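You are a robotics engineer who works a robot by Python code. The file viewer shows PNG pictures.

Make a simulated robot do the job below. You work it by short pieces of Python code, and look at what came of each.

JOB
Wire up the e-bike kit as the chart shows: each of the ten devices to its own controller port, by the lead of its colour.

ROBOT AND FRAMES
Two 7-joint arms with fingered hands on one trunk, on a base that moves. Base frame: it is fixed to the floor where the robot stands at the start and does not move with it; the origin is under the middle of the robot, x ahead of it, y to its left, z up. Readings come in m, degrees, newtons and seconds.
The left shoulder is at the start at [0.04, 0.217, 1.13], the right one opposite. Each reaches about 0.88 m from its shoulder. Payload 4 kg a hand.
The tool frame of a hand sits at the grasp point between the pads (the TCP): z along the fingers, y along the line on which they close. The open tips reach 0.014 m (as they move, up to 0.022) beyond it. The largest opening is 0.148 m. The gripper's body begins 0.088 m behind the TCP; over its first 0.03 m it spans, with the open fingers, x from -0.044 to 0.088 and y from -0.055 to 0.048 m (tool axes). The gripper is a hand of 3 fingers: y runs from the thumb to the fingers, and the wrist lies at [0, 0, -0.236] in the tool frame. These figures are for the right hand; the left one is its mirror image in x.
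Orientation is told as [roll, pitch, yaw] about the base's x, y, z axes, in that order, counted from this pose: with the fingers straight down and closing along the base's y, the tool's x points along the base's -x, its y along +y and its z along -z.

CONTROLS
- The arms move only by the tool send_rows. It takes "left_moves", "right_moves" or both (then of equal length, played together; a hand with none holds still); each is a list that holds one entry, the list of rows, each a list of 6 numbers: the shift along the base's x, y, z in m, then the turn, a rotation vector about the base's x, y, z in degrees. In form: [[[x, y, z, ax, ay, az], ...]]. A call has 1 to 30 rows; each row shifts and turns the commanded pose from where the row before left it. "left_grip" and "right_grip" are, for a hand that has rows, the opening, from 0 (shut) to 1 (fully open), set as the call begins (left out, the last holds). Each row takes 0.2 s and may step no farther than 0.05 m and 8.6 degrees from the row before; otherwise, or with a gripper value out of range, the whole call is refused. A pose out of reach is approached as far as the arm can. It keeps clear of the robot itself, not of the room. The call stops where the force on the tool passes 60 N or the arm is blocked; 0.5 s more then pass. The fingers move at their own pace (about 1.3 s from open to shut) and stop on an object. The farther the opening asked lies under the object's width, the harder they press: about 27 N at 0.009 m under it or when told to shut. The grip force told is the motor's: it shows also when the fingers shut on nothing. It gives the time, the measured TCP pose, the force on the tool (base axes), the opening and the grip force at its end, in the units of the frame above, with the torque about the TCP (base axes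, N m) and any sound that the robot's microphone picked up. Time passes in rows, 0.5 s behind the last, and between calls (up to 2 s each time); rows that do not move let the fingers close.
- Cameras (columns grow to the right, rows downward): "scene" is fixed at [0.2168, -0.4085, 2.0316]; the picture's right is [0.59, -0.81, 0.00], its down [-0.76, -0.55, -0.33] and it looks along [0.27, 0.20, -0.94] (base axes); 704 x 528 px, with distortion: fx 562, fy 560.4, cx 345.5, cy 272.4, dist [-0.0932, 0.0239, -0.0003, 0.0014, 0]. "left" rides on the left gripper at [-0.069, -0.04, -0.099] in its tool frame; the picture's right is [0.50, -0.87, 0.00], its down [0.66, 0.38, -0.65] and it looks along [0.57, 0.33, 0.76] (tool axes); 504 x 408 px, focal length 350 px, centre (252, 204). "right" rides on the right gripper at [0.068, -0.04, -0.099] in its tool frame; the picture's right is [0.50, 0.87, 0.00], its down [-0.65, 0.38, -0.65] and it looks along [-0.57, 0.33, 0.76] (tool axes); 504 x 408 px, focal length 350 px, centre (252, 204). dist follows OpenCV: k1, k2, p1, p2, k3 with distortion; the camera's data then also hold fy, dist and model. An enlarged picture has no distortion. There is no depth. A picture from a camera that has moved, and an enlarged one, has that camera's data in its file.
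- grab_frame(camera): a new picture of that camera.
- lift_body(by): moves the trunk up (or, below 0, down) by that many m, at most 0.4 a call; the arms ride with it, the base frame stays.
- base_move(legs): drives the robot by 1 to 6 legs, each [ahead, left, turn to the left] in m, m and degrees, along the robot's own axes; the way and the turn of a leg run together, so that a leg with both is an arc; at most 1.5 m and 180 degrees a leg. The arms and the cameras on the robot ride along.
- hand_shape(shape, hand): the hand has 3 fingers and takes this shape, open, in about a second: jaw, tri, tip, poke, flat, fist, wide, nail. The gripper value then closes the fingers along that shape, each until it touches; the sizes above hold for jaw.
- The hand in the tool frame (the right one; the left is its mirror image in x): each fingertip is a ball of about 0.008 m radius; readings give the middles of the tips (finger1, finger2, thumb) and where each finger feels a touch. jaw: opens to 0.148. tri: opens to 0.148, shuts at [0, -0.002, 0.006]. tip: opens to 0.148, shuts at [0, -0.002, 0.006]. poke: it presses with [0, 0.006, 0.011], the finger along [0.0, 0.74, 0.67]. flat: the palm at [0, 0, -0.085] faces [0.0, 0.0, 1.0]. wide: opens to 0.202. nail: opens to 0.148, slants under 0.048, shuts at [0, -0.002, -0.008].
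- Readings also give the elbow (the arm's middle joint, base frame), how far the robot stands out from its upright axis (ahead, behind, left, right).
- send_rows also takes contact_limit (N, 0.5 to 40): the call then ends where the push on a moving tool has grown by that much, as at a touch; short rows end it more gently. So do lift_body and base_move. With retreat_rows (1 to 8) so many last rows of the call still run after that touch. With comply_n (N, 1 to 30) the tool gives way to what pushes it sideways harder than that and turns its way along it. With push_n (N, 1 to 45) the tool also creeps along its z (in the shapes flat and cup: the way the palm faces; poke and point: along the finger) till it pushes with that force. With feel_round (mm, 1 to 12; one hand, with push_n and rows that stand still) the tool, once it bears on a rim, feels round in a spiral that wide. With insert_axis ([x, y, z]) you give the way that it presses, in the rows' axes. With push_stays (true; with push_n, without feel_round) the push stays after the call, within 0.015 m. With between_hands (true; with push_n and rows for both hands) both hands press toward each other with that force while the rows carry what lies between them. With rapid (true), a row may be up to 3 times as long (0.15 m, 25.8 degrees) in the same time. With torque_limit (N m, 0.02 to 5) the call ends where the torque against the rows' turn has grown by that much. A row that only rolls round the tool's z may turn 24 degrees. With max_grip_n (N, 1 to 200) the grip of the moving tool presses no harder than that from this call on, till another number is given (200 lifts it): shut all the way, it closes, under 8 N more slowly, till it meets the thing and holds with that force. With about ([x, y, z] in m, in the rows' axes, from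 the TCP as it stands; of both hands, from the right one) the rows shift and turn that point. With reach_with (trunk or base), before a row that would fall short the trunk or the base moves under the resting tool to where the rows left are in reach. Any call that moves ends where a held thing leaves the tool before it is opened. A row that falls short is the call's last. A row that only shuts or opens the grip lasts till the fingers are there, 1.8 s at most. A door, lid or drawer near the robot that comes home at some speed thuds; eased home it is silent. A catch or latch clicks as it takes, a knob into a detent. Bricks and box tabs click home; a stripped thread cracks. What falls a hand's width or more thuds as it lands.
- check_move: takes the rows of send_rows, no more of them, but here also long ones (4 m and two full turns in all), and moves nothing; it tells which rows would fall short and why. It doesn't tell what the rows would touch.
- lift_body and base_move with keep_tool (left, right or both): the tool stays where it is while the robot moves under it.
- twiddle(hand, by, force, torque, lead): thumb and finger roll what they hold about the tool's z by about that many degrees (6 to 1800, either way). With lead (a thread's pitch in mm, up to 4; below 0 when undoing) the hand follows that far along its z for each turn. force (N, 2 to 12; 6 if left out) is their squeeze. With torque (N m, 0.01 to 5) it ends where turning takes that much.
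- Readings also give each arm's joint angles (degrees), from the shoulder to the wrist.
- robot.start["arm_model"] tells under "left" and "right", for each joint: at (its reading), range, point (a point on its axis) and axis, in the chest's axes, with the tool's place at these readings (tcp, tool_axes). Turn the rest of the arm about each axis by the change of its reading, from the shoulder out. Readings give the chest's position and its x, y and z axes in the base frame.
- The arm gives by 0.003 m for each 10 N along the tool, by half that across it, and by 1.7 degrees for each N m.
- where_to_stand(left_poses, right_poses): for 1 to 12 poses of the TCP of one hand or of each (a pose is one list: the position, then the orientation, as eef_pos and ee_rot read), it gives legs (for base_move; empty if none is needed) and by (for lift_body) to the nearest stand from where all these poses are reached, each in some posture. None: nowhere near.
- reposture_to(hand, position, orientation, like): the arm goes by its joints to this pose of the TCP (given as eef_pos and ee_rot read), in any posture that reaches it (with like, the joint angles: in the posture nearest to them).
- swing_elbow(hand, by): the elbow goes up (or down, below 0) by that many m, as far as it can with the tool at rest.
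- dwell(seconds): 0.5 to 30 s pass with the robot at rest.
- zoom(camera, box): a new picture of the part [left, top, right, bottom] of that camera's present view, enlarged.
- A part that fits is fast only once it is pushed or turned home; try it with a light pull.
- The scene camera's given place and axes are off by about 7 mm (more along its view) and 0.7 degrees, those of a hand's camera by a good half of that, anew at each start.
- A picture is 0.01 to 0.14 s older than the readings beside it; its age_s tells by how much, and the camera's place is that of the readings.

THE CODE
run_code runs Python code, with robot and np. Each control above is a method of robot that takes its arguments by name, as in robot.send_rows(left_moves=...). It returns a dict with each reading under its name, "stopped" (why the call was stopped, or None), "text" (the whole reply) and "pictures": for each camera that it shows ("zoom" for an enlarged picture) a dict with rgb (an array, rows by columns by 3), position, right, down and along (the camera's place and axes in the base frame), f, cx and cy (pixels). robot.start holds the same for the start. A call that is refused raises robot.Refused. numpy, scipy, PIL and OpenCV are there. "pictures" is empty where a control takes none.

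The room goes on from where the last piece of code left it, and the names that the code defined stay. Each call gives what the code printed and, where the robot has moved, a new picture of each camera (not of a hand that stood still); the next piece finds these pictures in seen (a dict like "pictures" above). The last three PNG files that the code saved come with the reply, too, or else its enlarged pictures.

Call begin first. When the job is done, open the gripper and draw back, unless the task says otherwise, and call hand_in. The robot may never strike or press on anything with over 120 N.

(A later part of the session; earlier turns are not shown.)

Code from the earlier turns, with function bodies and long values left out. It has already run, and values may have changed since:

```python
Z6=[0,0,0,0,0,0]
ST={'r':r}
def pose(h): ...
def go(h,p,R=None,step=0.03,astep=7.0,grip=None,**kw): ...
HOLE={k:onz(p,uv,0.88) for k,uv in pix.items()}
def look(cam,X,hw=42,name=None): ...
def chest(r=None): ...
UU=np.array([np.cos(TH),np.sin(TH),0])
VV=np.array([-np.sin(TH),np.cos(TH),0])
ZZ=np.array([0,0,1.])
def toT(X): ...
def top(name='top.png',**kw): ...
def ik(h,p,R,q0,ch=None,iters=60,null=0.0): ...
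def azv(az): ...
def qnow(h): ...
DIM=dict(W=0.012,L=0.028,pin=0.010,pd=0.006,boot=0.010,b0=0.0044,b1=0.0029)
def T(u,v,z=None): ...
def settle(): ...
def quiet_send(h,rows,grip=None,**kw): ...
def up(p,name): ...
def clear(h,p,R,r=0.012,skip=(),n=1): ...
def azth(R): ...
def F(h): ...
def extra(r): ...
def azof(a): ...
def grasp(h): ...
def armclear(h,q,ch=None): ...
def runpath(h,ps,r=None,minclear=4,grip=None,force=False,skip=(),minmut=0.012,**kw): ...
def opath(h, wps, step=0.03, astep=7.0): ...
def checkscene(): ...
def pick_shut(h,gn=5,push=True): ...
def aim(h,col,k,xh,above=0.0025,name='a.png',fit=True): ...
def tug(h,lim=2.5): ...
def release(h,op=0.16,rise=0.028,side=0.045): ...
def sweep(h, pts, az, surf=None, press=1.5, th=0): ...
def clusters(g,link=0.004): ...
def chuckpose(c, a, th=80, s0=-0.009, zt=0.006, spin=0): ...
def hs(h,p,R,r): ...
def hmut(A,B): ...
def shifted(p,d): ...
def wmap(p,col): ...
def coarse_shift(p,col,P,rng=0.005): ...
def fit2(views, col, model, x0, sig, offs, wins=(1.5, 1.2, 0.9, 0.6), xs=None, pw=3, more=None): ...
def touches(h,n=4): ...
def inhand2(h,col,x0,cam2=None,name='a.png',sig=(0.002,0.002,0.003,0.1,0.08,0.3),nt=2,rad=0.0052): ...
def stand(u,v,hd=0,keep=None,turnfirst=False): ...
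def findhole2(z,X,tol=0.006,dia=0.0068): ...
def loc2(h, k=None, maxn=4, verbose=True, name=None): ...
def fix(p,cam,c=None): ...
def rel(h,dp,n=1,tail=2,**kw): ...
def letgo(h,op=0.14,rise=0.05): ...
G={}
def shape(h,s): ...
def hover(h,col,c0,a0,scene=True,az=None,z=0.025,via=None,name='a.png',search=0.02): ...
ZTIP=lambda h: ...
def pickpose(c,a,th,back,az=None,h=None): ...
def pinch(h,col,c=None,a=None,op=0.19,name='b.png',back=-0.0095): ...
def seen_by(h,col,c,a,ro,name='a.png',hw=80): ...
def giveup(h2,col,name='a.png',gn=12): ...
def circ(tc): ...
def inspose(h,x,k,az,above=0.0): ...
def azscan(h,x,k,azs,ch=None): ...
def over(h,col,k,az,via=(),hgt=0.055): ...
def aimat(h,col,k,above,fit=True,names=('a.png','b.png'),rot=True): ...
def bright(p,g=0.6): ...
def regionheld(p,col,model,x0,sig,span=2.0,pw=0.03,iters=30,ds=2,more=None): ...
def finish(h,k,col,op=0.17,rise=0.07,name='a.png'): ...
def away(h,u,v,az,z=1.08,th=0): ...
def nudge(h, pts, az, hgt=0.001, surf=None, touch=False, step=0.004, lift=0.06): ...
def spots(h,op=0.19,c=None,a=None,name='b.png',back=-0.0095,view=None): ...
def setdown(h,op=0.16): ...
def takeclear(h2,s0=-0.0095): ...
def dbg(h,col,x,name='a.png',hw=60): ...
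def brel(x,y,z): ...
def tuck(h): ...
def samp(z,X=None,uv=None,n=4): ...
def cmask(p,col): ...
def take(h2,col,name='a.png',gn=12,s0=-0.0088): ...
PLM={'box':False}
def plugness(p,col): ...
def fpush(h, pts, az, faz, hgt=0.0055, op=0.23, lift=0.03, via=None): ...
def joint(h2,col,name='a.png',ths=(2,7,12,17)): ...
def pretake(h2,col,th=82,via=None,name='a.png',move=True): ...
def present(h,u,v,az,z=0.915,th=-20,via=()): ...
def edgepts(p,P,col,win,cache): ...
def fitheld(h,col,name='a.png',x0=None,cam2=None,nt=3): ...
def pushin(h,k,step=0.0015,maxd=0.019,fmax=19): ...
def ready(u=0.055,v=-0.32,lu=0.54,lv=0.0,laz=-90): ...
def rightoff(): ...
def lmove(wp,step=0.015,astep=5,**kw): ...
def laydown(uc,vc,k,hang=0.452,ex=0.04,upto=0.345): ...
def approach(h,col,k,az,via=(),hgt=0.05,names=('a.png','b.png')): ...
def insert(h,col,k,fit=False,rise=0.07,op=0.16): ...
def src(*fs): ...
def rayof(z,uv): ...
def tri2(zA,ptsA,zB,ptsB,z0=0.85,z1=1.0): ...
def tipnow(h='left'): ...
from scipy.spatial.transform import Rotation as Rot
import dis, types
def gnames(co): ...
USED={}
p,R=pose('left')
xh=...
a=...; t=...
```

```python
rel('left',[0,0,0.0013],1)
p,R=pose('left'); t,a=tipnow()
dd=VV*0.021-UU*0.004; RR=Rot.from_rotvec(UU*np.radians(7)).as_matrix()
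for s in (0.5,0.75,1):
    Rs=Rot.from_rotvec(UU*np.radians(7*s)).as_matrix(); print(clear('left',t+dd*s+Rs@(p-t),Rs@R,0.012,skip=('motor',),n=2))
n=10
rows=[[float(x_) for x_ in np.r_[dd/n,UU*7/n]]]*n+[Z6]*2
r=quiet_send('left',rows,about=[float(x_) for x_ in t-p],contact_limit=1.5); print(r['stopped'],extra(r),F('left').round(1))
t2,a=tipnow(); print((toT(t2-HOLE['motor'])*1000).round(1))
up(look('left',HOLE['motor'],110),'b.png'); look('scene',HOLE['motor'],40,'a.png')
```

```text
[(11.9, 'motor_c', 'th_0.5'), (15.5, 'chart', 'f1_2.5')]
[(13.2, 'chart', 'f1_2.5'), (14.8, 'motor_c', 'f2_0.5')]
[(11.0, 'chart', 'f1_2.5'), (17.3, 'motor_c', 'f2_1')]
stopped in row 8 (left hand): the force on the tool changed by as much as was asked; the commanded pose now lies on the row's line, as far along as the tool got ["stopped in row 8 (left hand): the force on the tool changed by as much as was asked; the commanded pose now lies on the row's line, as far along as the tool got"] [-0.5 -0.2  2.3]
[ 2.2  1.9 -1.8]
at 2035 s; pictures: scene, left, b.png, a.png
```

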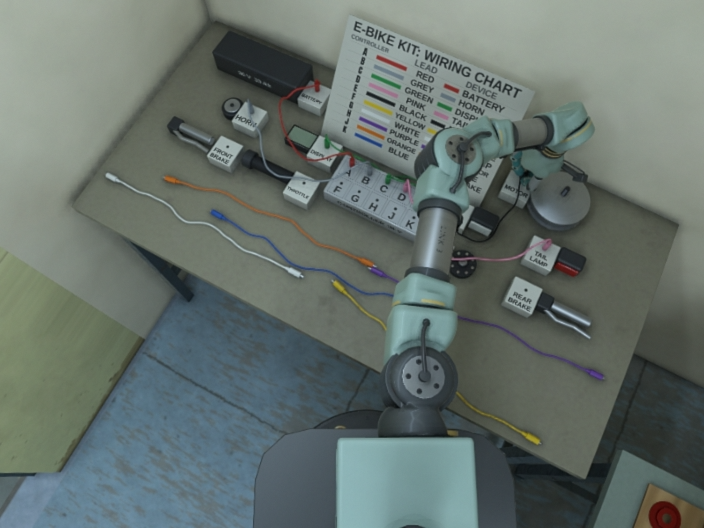

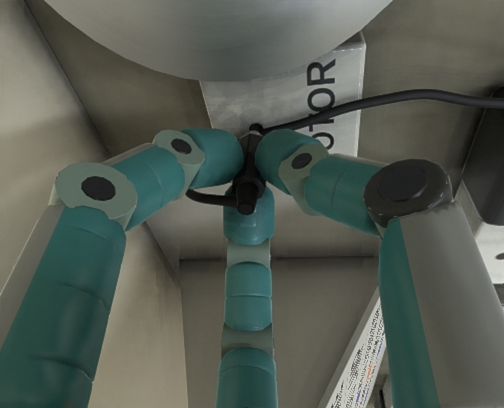

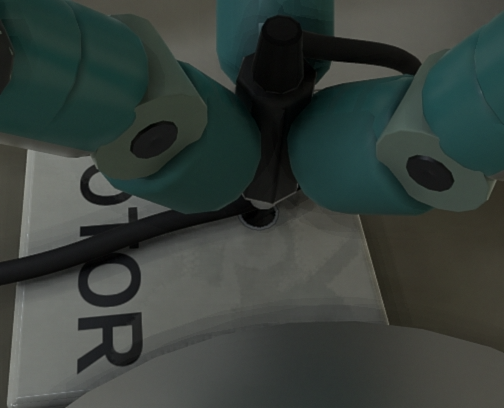

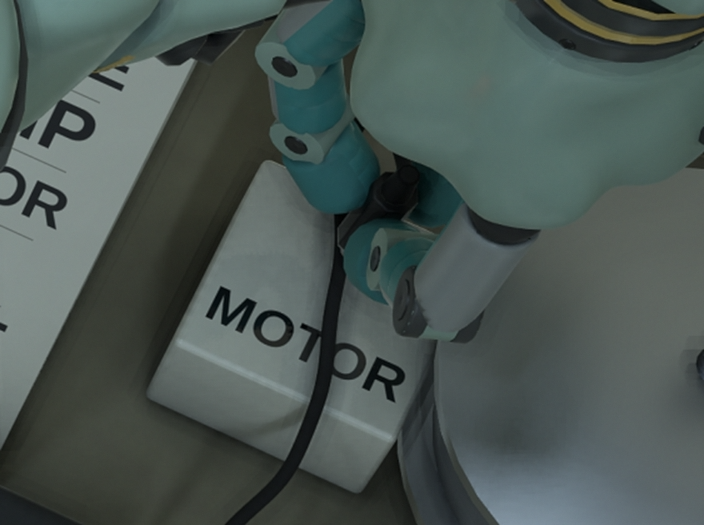

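```python
print(DIM)
rel('left',-VV*0.006+ZZ*0.004,2); print(F('left').round(1)); grasp('left')
up(look('left',HOLE['motor'],110),'b.png'); look('scene',HOLE['motor'],40,'a.png')
for az_ in (-30,-40,-50,-60,-70,-80,-90,-100,-110,-120,-130,-140,-150,-160,-170,-180):
    p_,R_=inspose('left',G['xh'],'motor',az_,-0.0099); q_,ok=ik('left',p_,R_,qnow('left'),chest(),60)
    print(az_,clear('left',p_,R_,0.012,skip=('motor',),n=2),clear('left',p_,R_,0.019,skip=('motor',),n=1),ok,q_.round(0),armclear('left',q_))
```

```text
{'W': 0.012, 'L': 0.0276, 'pin': 0.0097, 'pd': 0.0056, 'boot': 0.01, 'b0': 0.0043, 'b1': 0.00305}
[-0.   0.3  0. ]
gap 0.0078 gf 8.3 tips [[-10.7, 5.0, 5.7], [10.7, 5.5, 5.9], [-0.1, -12.1, 6.3]] touch [[-5.7, 2.8, 5.9], [5.7, 3.0, 5.8], [0.8, -7.0, 6.5]]
-30 [(3.5, 'bwall', 'cam'), (9.4, 'motor_c', 'f1_1')] [(3.5, 'bwall', 'cam')] True [  79.   79.  -97.   51. -110.   94.  -25.] (29, 'chart', 5)
-40 [(-1.8, 'bwall', 'cam'), (9.6, 'motor_c', 'th_1')] [(-1.8, 'bwall', 'cam')] True [  80.   79.  -97.   52. -111.   94.  -34.] (32, 'chart', 5)
-50 [(-4.5, 'bwall', 'cam'), (5.4, 'motor_c', 'th_1')] [(-4.5, 'bwall', 'cam')] True [  80.   80.  -98.   53. -111.   93.  -43.] (34, 'chart', 5)
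-60 [(-4.5, 'bwall', 'cam'), (2.3, 'motor_c', 'th_1')] [(-4.5, 'bwall', 'cam')] True [  81.   80.  -99.   54. -111.   92.  -51.] (36, 'chart', 5)
-70 [(-1.8, 'bwall', 'cam'), (0.4, 'motor_c', 'th_1')] [(-2.8, 'motor_c', 'th_0.5')] True [  81.   81.  -99.   56. -112.   91.  -60.] (37, 'chart', 5)
-80 [(-0.2, 'motor_c', 'th_1'), (3.5, 'bwall', 'cam')] [(-5.0, 'motor_c', 'th_0.5')] True [  82.   81. -100.   57. -112.   90.  -69.] (39, 'chart', 5)
-90 [(-0.3, 'motor_c', 'th_1'), (11.3, 'bwall', 'cam')] [(-6.2, 'motor_c', 'th_0.5')] True [  82.   82. -100.   58. -112.   89.  -78.] (40, 'chart', 5)
-100 [(-0.3, 'motor_c', 'th_1'), (19.2, 'chart', 'body')] [(-6.3, 'motor_c', 'th_0.5')] True [  82.   82. -100.   59. -111.   88.  -87.] (40, 'chart', 5)
-110 [(-0.3, 'motor_c', 'th_1'), (17.0, 'chart', 'f1_2')] [(-5.4, 'motor_c', 'th_0.5')] True [  83.   83. -101.   60. -111.   87.  -96.] (40, 'chart', 5)
-120 [(0.3, 'motor_c', 'th_1'), (12.2, 'chart', 'f1_2')] [(-3.3, 'motor_c', 'th_0.5')] True [  83.   83. -101.   61. -111.   87. -105.] (40, 'chart', 5)
-130 [(2.0, 'motor_c', 'th_1'), (9.1, 'chart', 'f1_2')] [(-0.2, 'motor_c', 'th_0.5')] True [  83.   84. -101.   62. -110.   86. -115.] (39, 'chart', 5)
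-140 [(5.0, 'motor_c', 'th_1'), (9.1, 'chart', 'f1_2.5')] [(2.8, 'motor_c', 'th_1')] True [  83.   84. -102.   62. -110.   85. -125.] (38, 'chart', 5)
-150 [(8.4, 'chart', 'f1_2.5'), (9.1, 'motor_c', 'th_1')] [(6.5, 'chart', 'f1_2.5')] True [  84.   85. -102.   62. -109.   84. -135.] (37, 'chart', 5)
-160 [(10.7, 'chart', 'f1_2.5'), (11.3, 'motor_c', 'f2_0.5')] [(9.2, 'motor_c', 'f2_0.5')] True [  84.   85. -102.   62. -108.   83. -145.] (35, 'chart', 5)
-170 [(7.9, 'motor_c', 'f2_1'), (11.2, 'chart', 'body')] [(5.1, 'motor_c', 'f2_0.5')] True [  84.   85. -102.   62. -107.   83. -155.] (33, 'chart', 5)
-180 [(5.5, 'motor_c', 'f2_1'), (9.7, 'chart', 'body')] [(1.7, 'motor_c', 'f2_0.5')] True [  84.   85. -103.   62. -106.   83. -166.] (31, 'chart', 5)
at 2036 s; pictures: scene, left, b.png, a.png
```

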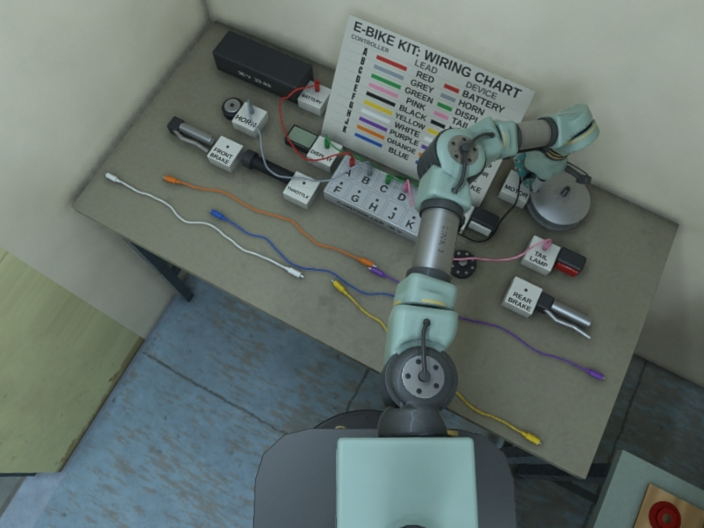

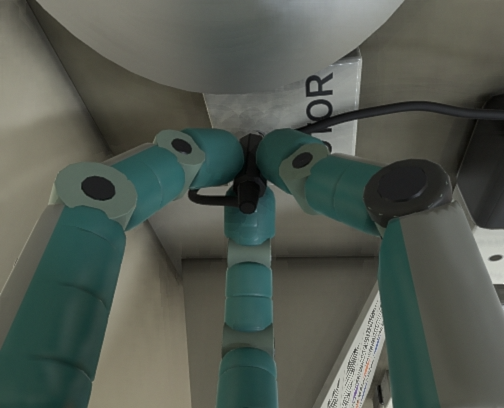

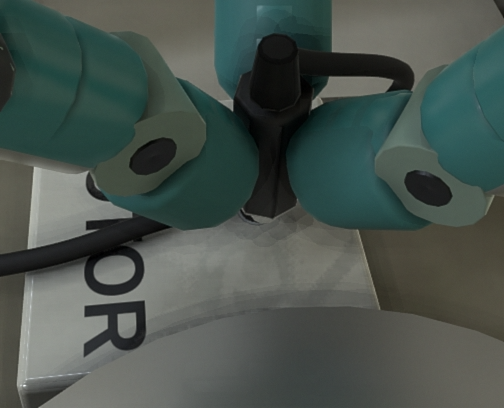

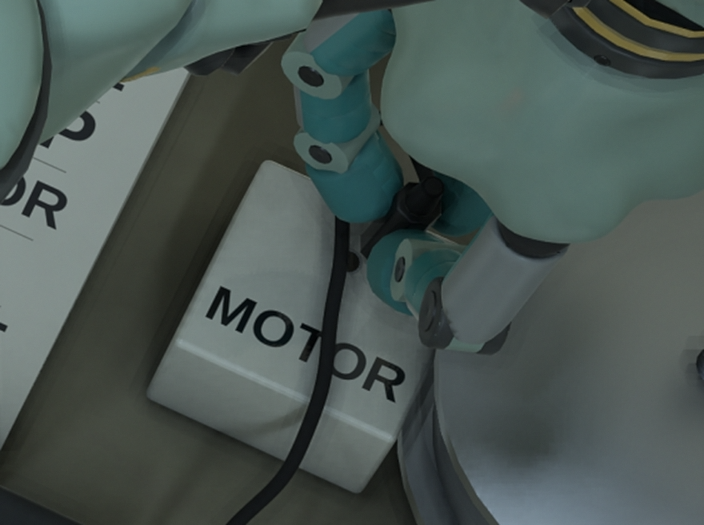

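```python
def tippose(tip,lean,az=-158):
    # plug upright, then leaned about the tip by rotation vector lean (deg)
    p_,R_=inspose('left',G['xh'],'motor',az,0.0); Rs=Rot.from_rotvec(np.radians(lean)).as_matrix()
    return HOLE['motor']+tip+Rs@(p_-HOLE['motor']),Rs@R_
def tv(du,dv,dz): return (UU*du+VV*dv+ZZ*dz)*0.001
for ln in (10,15,20):
    for dv in (-3,3,10): print(ln,dv,clear('left',*tippose(tv(9,dv,-4),UU*ln),0.012,skip=('motor',),n=2))
```

```text
10 -3 [(4.3, 'motor_c', 'th_0.5'), (30.2, 'chart', 'f1_2')]
10 3 [(9.2, 'motor_c', 'th_1'), (24.7, 'chart', 'f1_2.5')]
10 10 [(14.7, 'motor_c', 'th_1'), (18.2, 'chart', 'f1_2.5')]
15 -3 [(0.8, 'motor_c', 'th_0.5'), (35.8, 'chart', 'f1_2')]
15 3 [(5.2, 'motor_c', 'th_1'), (30.8, 'chart', 'f1_2')]
15 10 [(10.5, 'motor_c', 'th_1'), (25.2, 'chart', 'f1_2')]
20 -3 [(-2.7, 'motor_c', 'th_0.5'), (34.6, 'axle', 'cam')]
20 3 [(1.2, 'motor_c', 'th_1'), (31.1, 'axle', 'cam')]
20 10 [(6.3, 'motor_c', 'th_1'), (27.7, 'axle', 'cam')]
at 2036 s; pictures: none, as the robot has not moved
```

```python
r=go('left',*tippose(tv(9,-2,1),UU*10),step=0.003,astep=1.5,contact_limit=1.5); settle()
for i in range(10):
    r=quiet_send('left',[[0,0,-0.0007,0,0,0],Z6,Z6]); f=F('left')
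    if f[2]>0.7: break
t,a=tipnow(); print((toT(t-HOLE['motor'])*1000).round(1),f.round(1))
rel('left',[0,0,f[2]*0.0003+0.0001],1)
for i in range(7):
    p,R=pose('left'); t,a=tipnow()
    r=quiet_send('left',[[float(x_) for x_ in np.r_[tv(-0.3,2,0),UU*0.6]],Z6,Z6],about=[float(x_) for x_ in t-p]); f=F('left'); print((toT(tipnow()[0]-HOLE['motor'])*1000).round(1),toT(f).round(1))
    if np.linalg.norm(f)>2.5: break
up(look('left',HOLE['motor'],110),'b.png'); look('scene',HOLE['motor'],40,'a.png')
```

```text
[ 8.  -3.9 -4.6] [0.3 0.  0.9]
[ 8.9 -1.3 -4.1] [-0.1  0.1  0.1]
[10.1  1.7 -1.5] [ 0.  -0.1  0.6]
[ 9.3  3.3 -2.8] [ 0.3 -0.5  0.2]
[ 7.9  5.3 -4.1] [ 0.1 -0.2  0.4]
[ 9.3  7.2 -3.4] [-0.2  0.2  0.5]
[ 7.8  9.6 -3.5] [-0.  -0.8  1.4]
[ 7.8 10.9 -3.6] [-0.1 -1.1  1.7]
at 2049 s; pictures: scene, left, b.png, a.png
```

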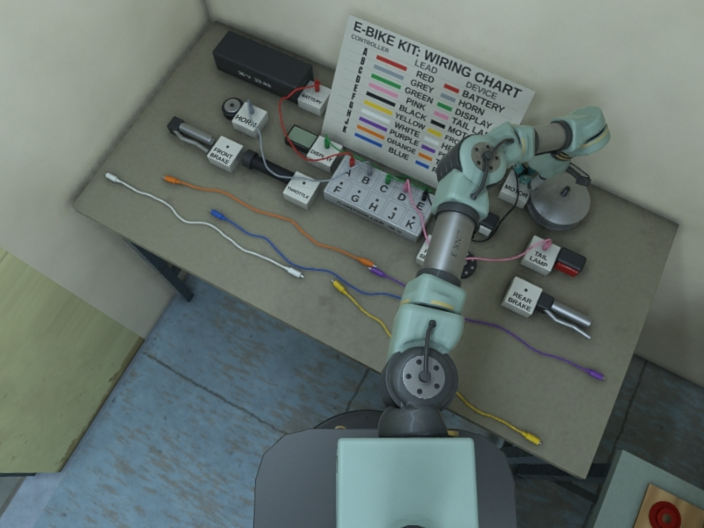

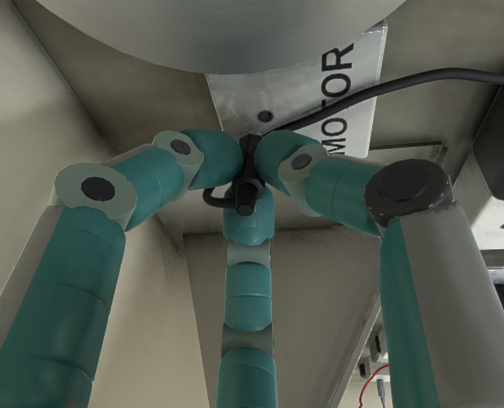

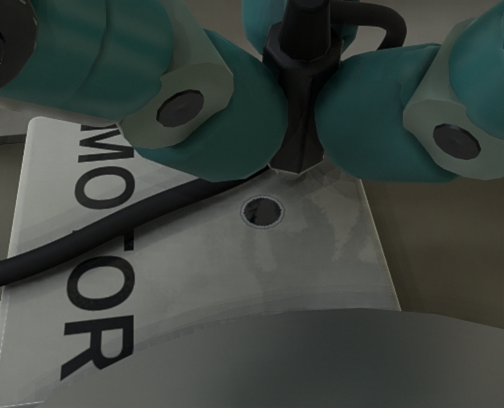

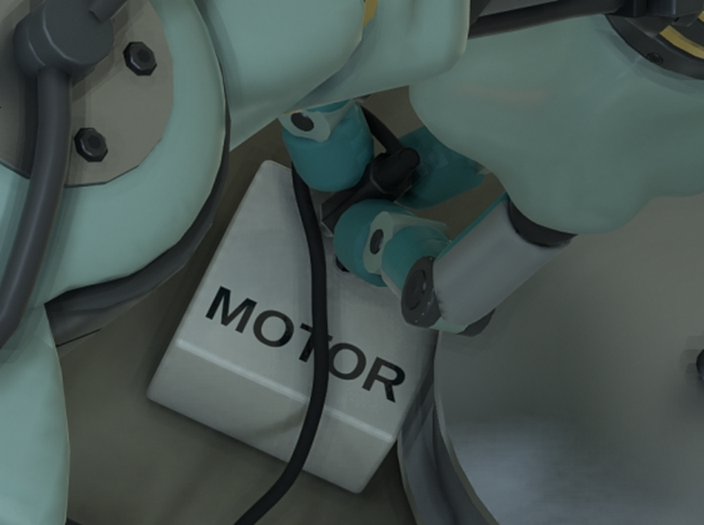

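```python
rel('left',tv(0,-2,3),1)
for dv in (-2,3,8): print(dv,clear('left',*tippose(tv(-8,dv,-4),UU*9),0.012,skip=('motor',),n=2))
r=go('left',*tippose(tv(-6,-1,0),UU*8),step=0.003,astep=1.5,contact_limit=1.5); settle(); print(r['stopped'])
for i in range(10):
    r=quiet_send('left',[[0,0,-0.0007,0,0,0],Z6,Z6]); f=F('left')
    if f[2]>0.7: break
t,a=tipnow(); print((toT(t-HOLE['motor'])*1000).round(1),f.round(1))
rel('left',[0,0,f[2]*0.0003+0.0001],1)
for i in range(5):
    p,R=pose('left'); t,a=tipnow()
    r=quiet_send('left',[[float(x_) for x_ in np.r_[tv(-0.8,2,0),UU*1.0]],Z6,Z6],about=[float(x_) for x_ in t-p]); f=F('left'); print((toT(tipnow()[0]-HOLE['motor'])*1000).round(1),toT(f).round(1))
    if np.linalg.norm(f)>2.5: break
rel('left',tv(1,-3,3),1)
r=go('left',*tippose(tv(0,0,6),UU*0),step=0.003,astep=1.5,contact_limit=1.5); settle(); print(r['stopped'])
up(look('left',HOLE['motor'],110),'b.png'); look('scene',HOLE['motor'],40,'a.png')
```

```text
-2 [(3.9, 'motor_c', 'f2_0.5'), (21.2, 'chart', 'f1_2')]
3 [(8.0, 'motor_c', 'f2_0.5'), (16.5, 'chart', 'f1_2')]
8 [(11.8, 'motor_c', 'f2_1'), (11.9, 'chart', 'f1_2')]
None
[-6.1 -1.8 -4.4] [ 0.4 -0.6  0.9]
[-6.5  0.7 -3.2] [ 0.2 -0.1 -0.2]
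[-7.3  2.5 -2.7] [-0.3  0.2 -0.4]
[-9.7  3.7 -4.1] [ 0.  -0.1  0.4]
[-9.5  5.9 -4.8] [ 0.2 -0.5  0.2]
[-10.    7.4  -3.4] [-0.3 -0.1  0.6]
None
at 2065 s; pictures: scene, left, b.png, a.png
```

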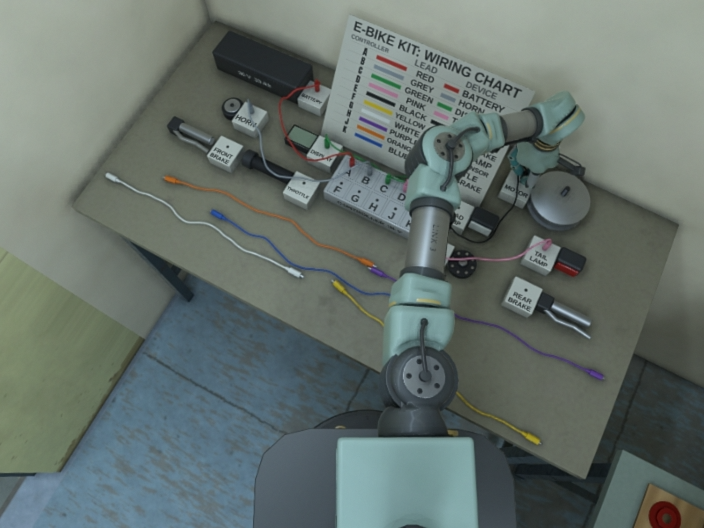

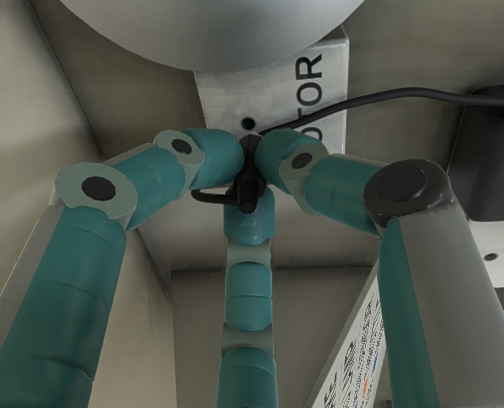

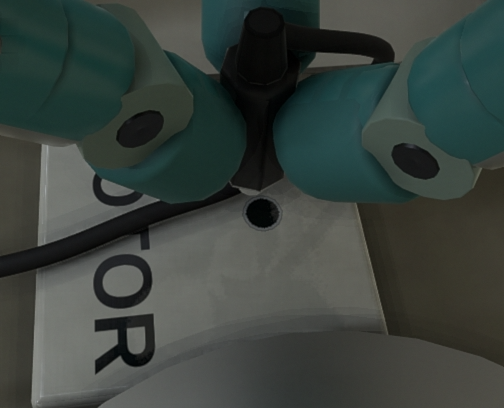

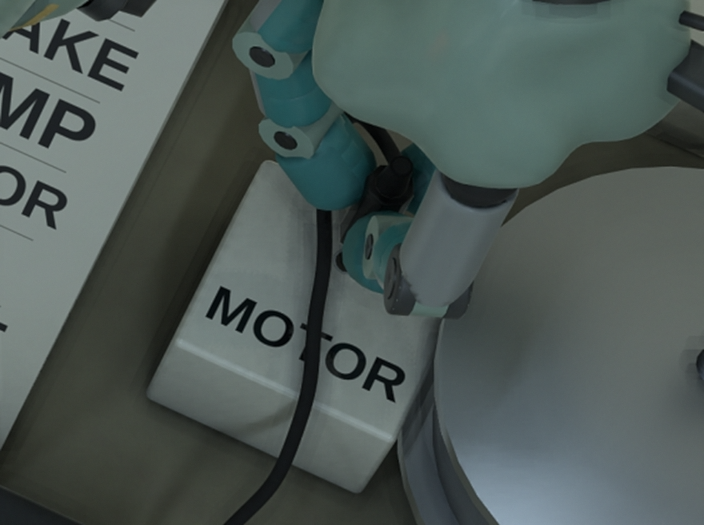

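```python
for du,dv,ln in ((-8,3,10),(-9,10,14),(-10,16,18),(0,19,19)): print(dv,clear('left',*tippose(tv(du,dv,-4),UU*ln),0.012,skip=('motor',),n=2))
r=go('left',*tippose(tv(-7,3,0),UU*10),step=0.003,astep=1.5,contact_limit=1.5); settle(); print(r['stopped'])
for i in range(10):
    r=quiet_send('left',[[0,0,-0.0007,0,0,0],Z6,Z6]); f=F('left')
    if f[2]>0.7: break
t,a=tipnow(); print((toT(t-HOLE['motor'])*1000).round(1),f.round(1))
rel('left',[0,0,f[2]*0.0003+0.0001],1)
for i in range(9):
    p,R=pose('left'); t,a=tipnow()
    r=quiet_send('left',[[float(x_) for x_ in (np.r_[tv(-0.4,2.2,0),UU*1.3] if i<6 else np.r_[tv(3,1.0,0),UU*0.3])],Z6,Z6],about=[float(x_) for x_ in t-p]); f=F('left'); print((toT(tipnow()[0]-HOLE['motor'])*1000).round(1),toT(f).round(1))
    if np.linalg.norm(f)>2.5: break
rel('left',tv(0,-3,3),1)
r=go('left',*tippose(tv(0,-2,6),UU*0),step=0.003,astep=1.5,contact_limit=1.5); settle(); print(r['stopped'])
up(look('left',HOLE['motor'],110),'b.png'); look('scene',HOLE['motor'],40,'a.png')
```

```text
3 [(7.3, 'motor_c', 'f2_0.5'), (17.8, 'chart', 'f1_2')]
10 [(8.4, 'motor_c', 'f2_1'), (16.2, 'chart', 'f1_2')]
16 [(9.0, 'motor_c', 'f2_1'), (15.9, 'chart', 'f1_2')]
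19 [(13.3, 'motor_c', 'f2_1'), (17.9, 'chart', 'f1_2')]
None
[-5.6  3.9 -3.2] [-0.1 -0.4  1.8]
[-7.2  6.4 -4. ] [ 0.6 -0.1 -0. ]
[-6.6  7.5 -4.5] [ 0.1  0.7 -0.5]
[-7.2 10.5 -3.7] [-0.1 -0.6  0.1]
[-8.7 11.9 -3.7] [-0.1  0.6  0.1]
[-8.9 14.7 -3.1] [ 0.1 -0.4 -0.2]
[-8.9 17.4 -3.1] [-0.3 -0.4  0.2]
[-6.2 17.7 -2.3] [ 0.1 -0.  -0. ]
[-3.3 19.1 -3.2] [-0.3  0.   0.9]
[-0.5 19.  -2.9] [ 0.3  0.2 -0.1]
None
at 2084 s; pictures: scene, left, b.png, a.png
```

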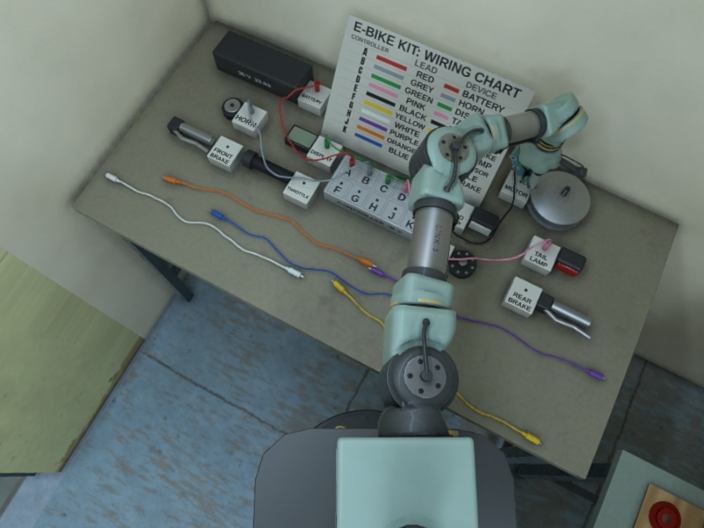

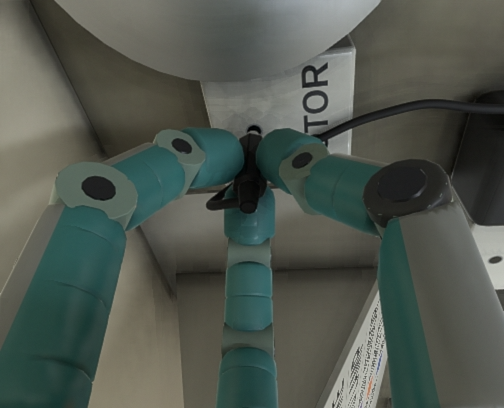

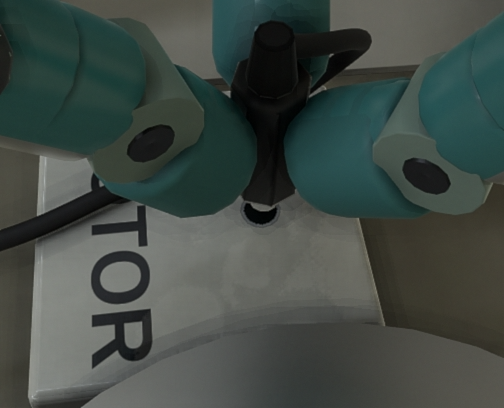

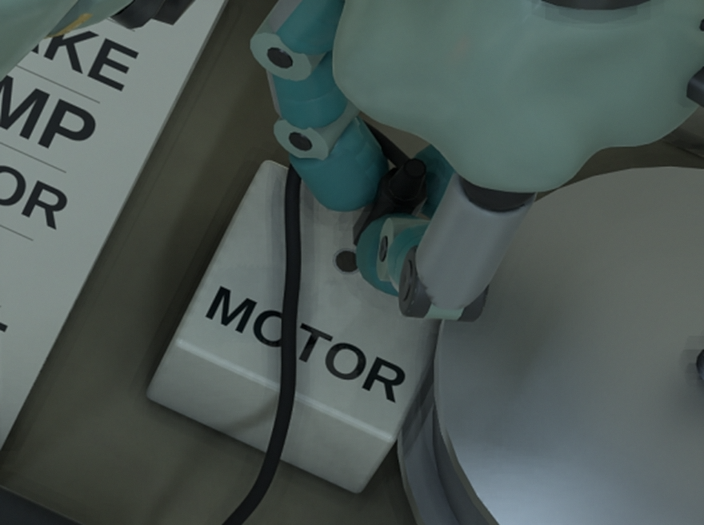

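```python
ok=aimat('left','black','motor',0.012,fit=False,names=(None,None))
PLM['box']=True
try: G['xh']=fitheld('left','black','b.png',x0=G['xh'])
finally: PLM['box']=False
print(ok,ST['good'])
if ok and ST['good']>35:
    ok=aimat('left','black','motor',0.001,fit=False,names=(None,None))
    print((toT(tipnow()[0]-HOLE['motor'])*1000).round(1))
    up(look('left',HOLE['motor'],70),'c.png'); look('scene',HOLE['motor'],40,'a.png')
```

```text
loc [-1.7  1.3  0.1] [('motor', [-1.7, 1.3], 6.6, 39)]
tip-hole [-0.8 -0.9  4.7] lean [-0.1  0.4]
c(mm) [ 0.4 -0.1 14.4] th 88.6 side 0.4 roll -1 tip [ 0.5 -0.7 37.9] err 0.07 [54] good 55 grip at -8.3
True 55
loc [-2.3  2.2  0.1] [('motor', [-2.3, 2.3], 6.5, 60)]
tip-hole [ 1.1 -0.1 11.8] lean [ 2.3 -0.5]
[ 0.1 -2.8  0.3]
at 2090 s; pictures: scene, left, b.png, c.png, a.png
```

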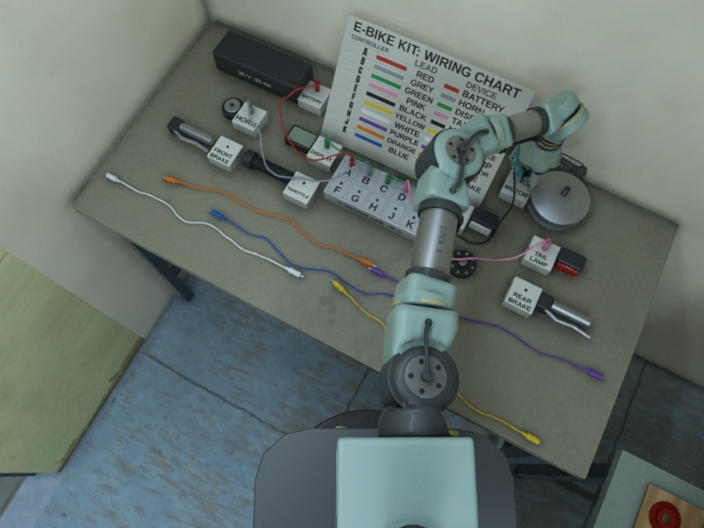

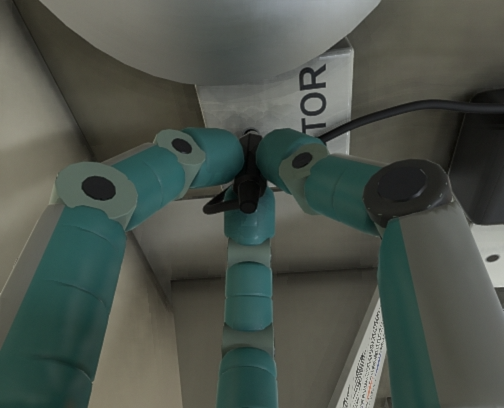

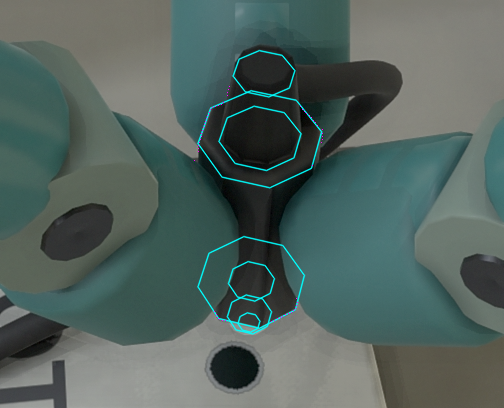

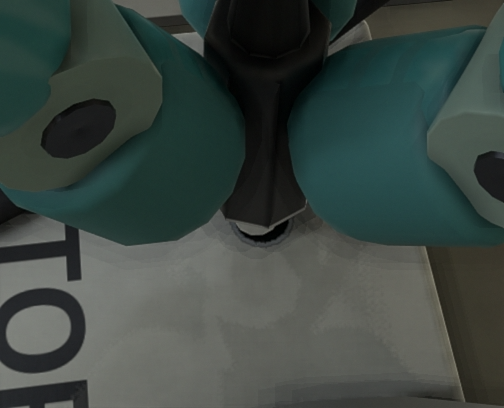

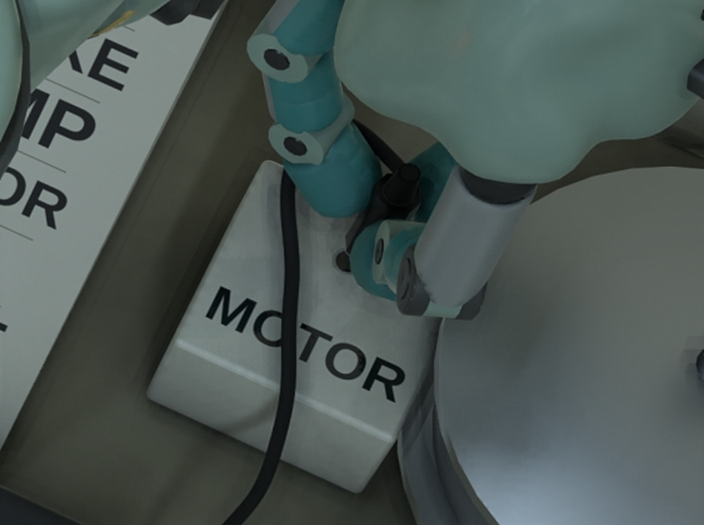

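```python
rel('left',tv(0.5,1.8,0),1)
G['above']=0.0038; sn=pushin('left','motor',fmax=15.5)
if sn: print(finish('left','motor','black',op=0.13,rise=0.05))
else: grasp('left'); up(look('left',HOLE['motor'],70),'c.png')
```

```text
2.3:-0.1(0.4,-0.1) 0.8:-0.1(0.5,-0.3) -0.7:-0.2(-0.0,-0.1) -1.9:1.0(0.5,0.1) -3.0:2.2(-0.0,-0.5) -4.3:3.0(-0.1,-0.7) -5.4:4.3(-0.1,-0.7) -6.7:5.1(-0.1,-0.3) -7.7:6.8(-0.0,0.2) -8.4:9.2(-0.3,0.0) -9.6:10.3(0.8,0.0) -11.3:9.7(0.5,0.1) SNAP
pull -2.6 N after 4 mm []
let go None [] [-0.2 -0.3 -0.5]
True
at 2107 s; pictures: scene, left, a.png
```

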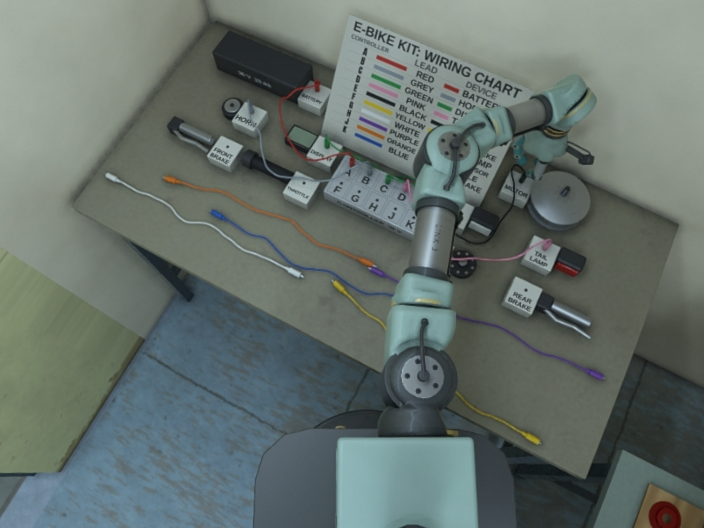

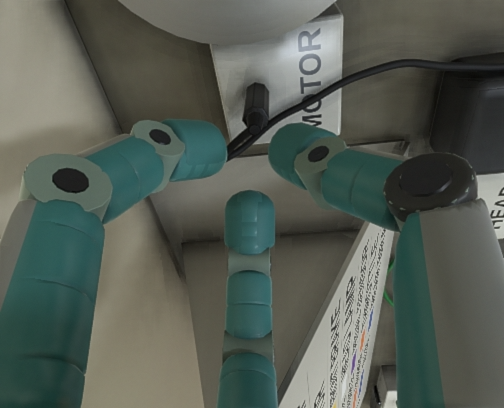

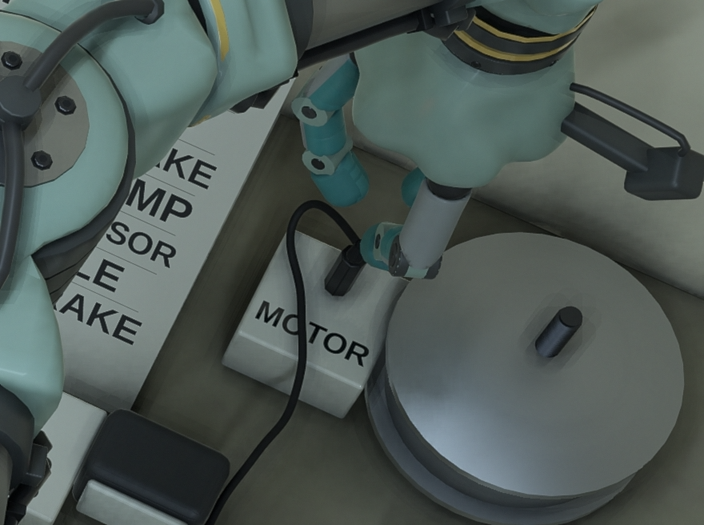

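```python
p,R=pose('left'); print(toT(p))
ok=runpath('left',opath('left',[(T(0.885,-0.515,1.0),-158,0),(T(0.80,-0.53,1.06),-150,0),(T(0.62,-0.50,1.10),-110,0)]))
print(ok)
if ok:
    stand(0.07,-0.40,-35,keep='left'); print(qnow('left').round(0))
    print(ready())
top('top.png'); checkscene()
```

```text
[ 0.8958 -0.4939  0.9607]
True
base [  0.073  -0.401 -34.2  ]
[  98.   43.  -85.   98. -125.  123.  -62.]
base [ 0.056 -0.313 -0.4  ]
elbow [0.3315 0.1779 1.2727]
True
[('K', 0.1), ('J', 0.1), ('H', 0.1), ('G', 0.1), ('F', 0.0), ('pedal', 0.1), ('head', 0.1), ('throttle', 0.1), ('rear', 0.1)]
at 2132 s; pictures: scene, right, left, top.png
```

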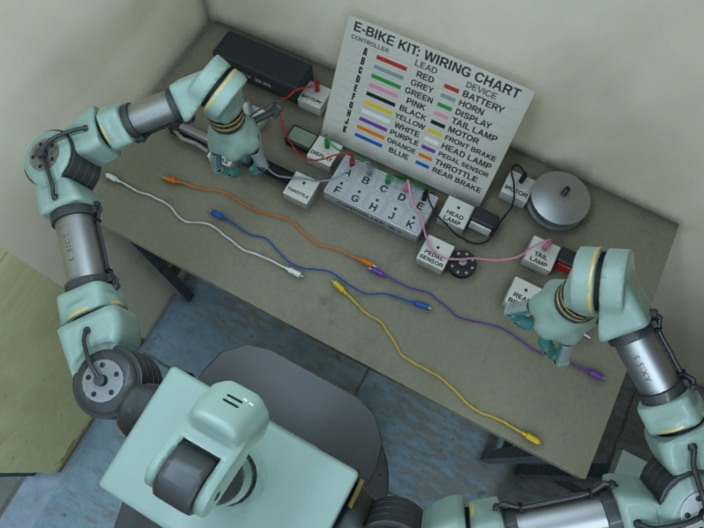

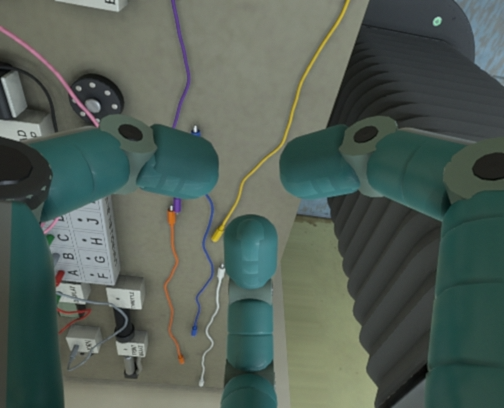

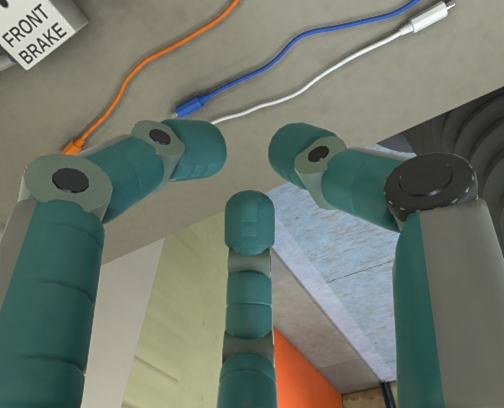

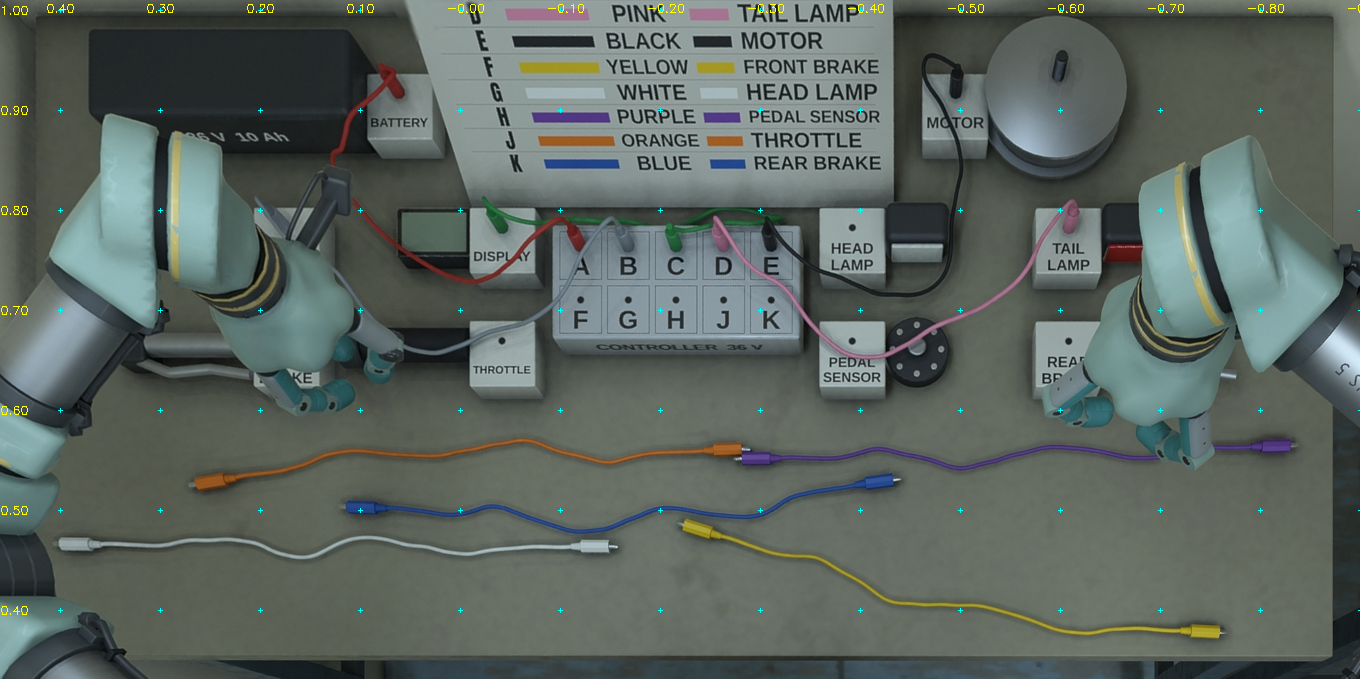

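```python
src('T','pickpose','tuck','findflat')
print(ST['r']['right_shape'],ST['r']['left_shape'])
ok=hover('right','blue',T(0.529,-0.42),azv(-82),az=-82,via=[(T(0.52,-0.50,1.05),-60,0)],name='a.png'); print(ok,toT(G['c']),azof(G['a']))
spots('right',0.16,back=-0.009)
```

```text
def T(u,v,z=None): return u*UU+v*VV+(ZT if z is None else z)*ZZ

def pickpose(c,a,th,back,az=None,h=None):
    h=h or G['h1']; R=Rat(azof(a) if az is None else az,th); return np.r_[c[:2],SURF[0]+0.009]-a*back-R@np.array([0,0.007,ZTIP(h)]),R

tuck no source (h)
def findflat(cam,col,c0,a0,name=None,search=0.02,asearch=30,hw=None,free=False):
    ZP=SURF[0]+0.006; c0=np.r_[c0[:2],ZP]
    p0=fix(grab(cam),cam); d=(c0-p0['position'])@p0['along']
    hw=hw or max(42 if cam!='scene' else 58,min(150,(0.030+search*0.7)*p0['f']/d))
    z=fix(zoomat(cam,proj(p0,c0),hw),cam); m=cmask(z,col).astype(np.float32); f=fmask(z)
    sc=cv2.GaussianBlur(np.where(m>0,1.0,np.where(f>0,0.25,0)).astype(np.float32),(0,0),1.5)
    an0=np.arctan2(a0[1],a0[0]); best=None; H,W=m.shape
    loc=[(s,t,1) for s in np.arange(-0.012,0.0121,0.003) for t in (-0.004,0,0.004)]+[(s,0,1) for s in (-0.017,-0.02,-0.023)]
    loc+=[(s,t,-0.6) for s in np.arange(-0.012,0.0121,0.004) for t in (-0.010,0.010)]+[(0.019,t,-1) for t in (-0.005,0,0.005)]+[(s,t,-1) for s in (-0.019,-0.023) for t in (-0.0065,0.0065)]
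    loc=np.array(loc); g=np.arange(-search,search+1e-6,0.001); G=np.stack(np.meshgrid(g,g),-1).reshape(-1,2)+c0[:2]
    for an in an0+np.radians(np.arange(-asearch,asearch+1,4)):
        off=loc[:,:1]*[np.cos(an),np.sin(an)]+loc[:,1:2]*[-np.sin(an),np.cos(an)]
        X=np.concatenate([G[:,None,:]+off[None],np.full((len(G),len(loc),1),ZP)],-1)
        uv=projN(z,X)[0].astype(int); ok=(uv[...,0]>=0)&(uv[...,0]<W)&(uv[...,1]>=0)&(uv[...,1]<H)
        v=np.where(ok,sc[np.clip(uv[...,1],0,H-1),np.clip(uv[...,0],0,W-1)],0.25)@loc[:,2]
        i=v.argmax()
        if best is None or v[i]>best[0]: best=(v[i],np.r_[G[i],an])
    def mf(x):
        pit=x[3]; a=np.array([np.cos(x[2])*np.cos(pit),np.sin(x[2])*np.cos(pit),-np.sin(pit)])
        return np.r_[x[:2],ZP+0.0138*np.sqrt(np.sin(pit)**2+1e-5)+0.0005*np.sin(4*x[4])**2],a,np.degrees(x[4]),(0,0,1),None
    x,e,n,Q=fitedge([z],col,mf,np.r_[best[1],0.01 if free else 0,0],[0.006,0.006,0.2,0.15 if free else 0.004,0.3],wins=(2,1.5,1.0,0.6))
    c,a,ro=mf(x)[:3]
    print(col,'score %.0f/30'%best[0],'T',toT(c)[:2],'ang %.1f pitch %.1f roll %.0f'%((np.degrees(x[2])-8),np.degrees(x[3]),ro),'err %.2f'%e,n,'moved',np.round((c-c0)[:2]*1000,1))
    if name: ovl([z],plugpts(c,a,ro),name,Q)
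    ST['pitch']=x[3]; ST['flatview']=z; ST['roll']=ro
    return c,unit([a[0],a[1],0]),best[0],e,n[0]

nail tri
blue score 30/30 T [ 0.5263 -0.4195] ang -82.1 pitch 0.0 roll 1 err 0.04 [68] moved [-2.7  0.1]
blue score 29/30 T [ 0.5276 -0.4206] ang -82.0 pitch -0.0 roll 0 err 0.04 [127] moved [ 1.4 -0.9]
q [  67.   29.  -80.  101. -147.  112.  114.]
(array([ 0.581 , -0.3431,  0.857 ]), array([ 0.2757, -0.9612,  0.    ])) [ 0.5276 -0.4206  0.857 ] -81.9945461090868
at 2138 s; pictures: scene, right, a.png, b.png
```

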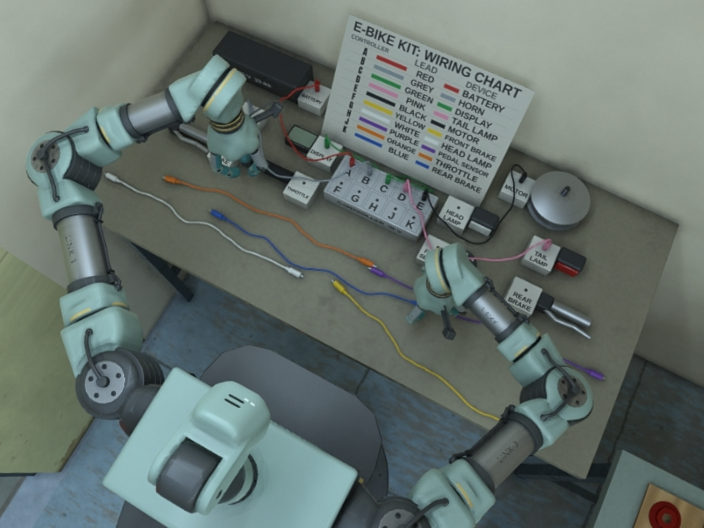

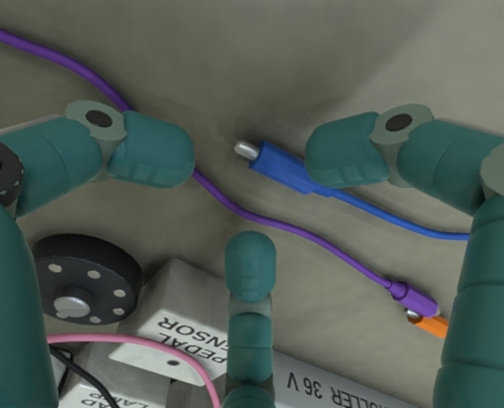

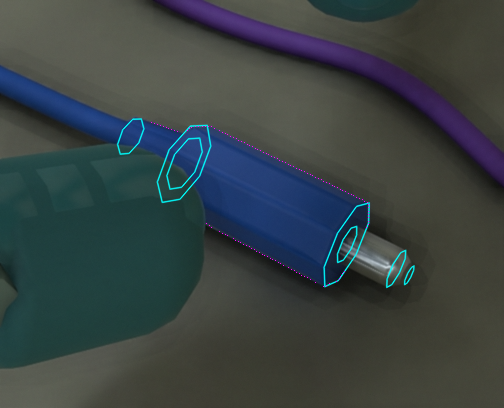

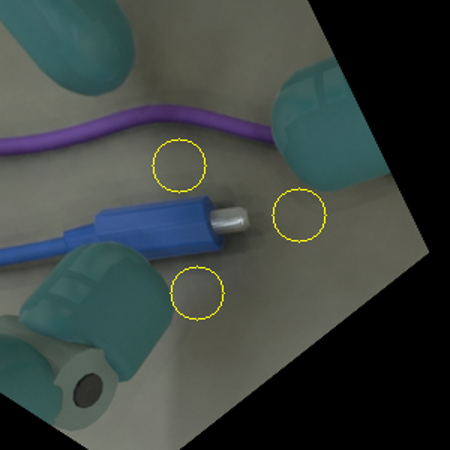

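```python
ok=pinch('right','blue',op=0.165,back=-0.009); print(ok,G['x1'])
```

```text
down True tips z [6.7 6.5 6.6] [None, None, [0.0005, -0.0203, -0.0002]]
shut [] tips z [5.5 5.7 5. ]
gap 0.011 gf 5.0 tips [[11.7, 6.0, -8.7], [-11.6, 5.7, -8.9], [-0.3, -11.5, -8.2]] touch [[8.7, 5.9, -5.8], [-7.8, 5.6, -7.3], [-0.9, -4.8, -7.1]]
[]
c(mm) [ 0.2 16.6 -7.4] th -3.1 side -0.1 roll -5 err 0.03 [79] good 102
gap 0.0108 gf 5.0 tips [[12.1, 6.0, -8.9], [-11.6, 5.7, -8.9], [-0.3, -11.5, -8.2]] touch [[6.1, 6.5, -7.7], [-6.3, 5.7, -8.3], [0.0, -5.0, -8.2]]
True [ 0.0002  0.0166 -0.0074 -0.0537 -0.0016 -0.0807]
at 2148 s; pictures: scene, right, b.png
```

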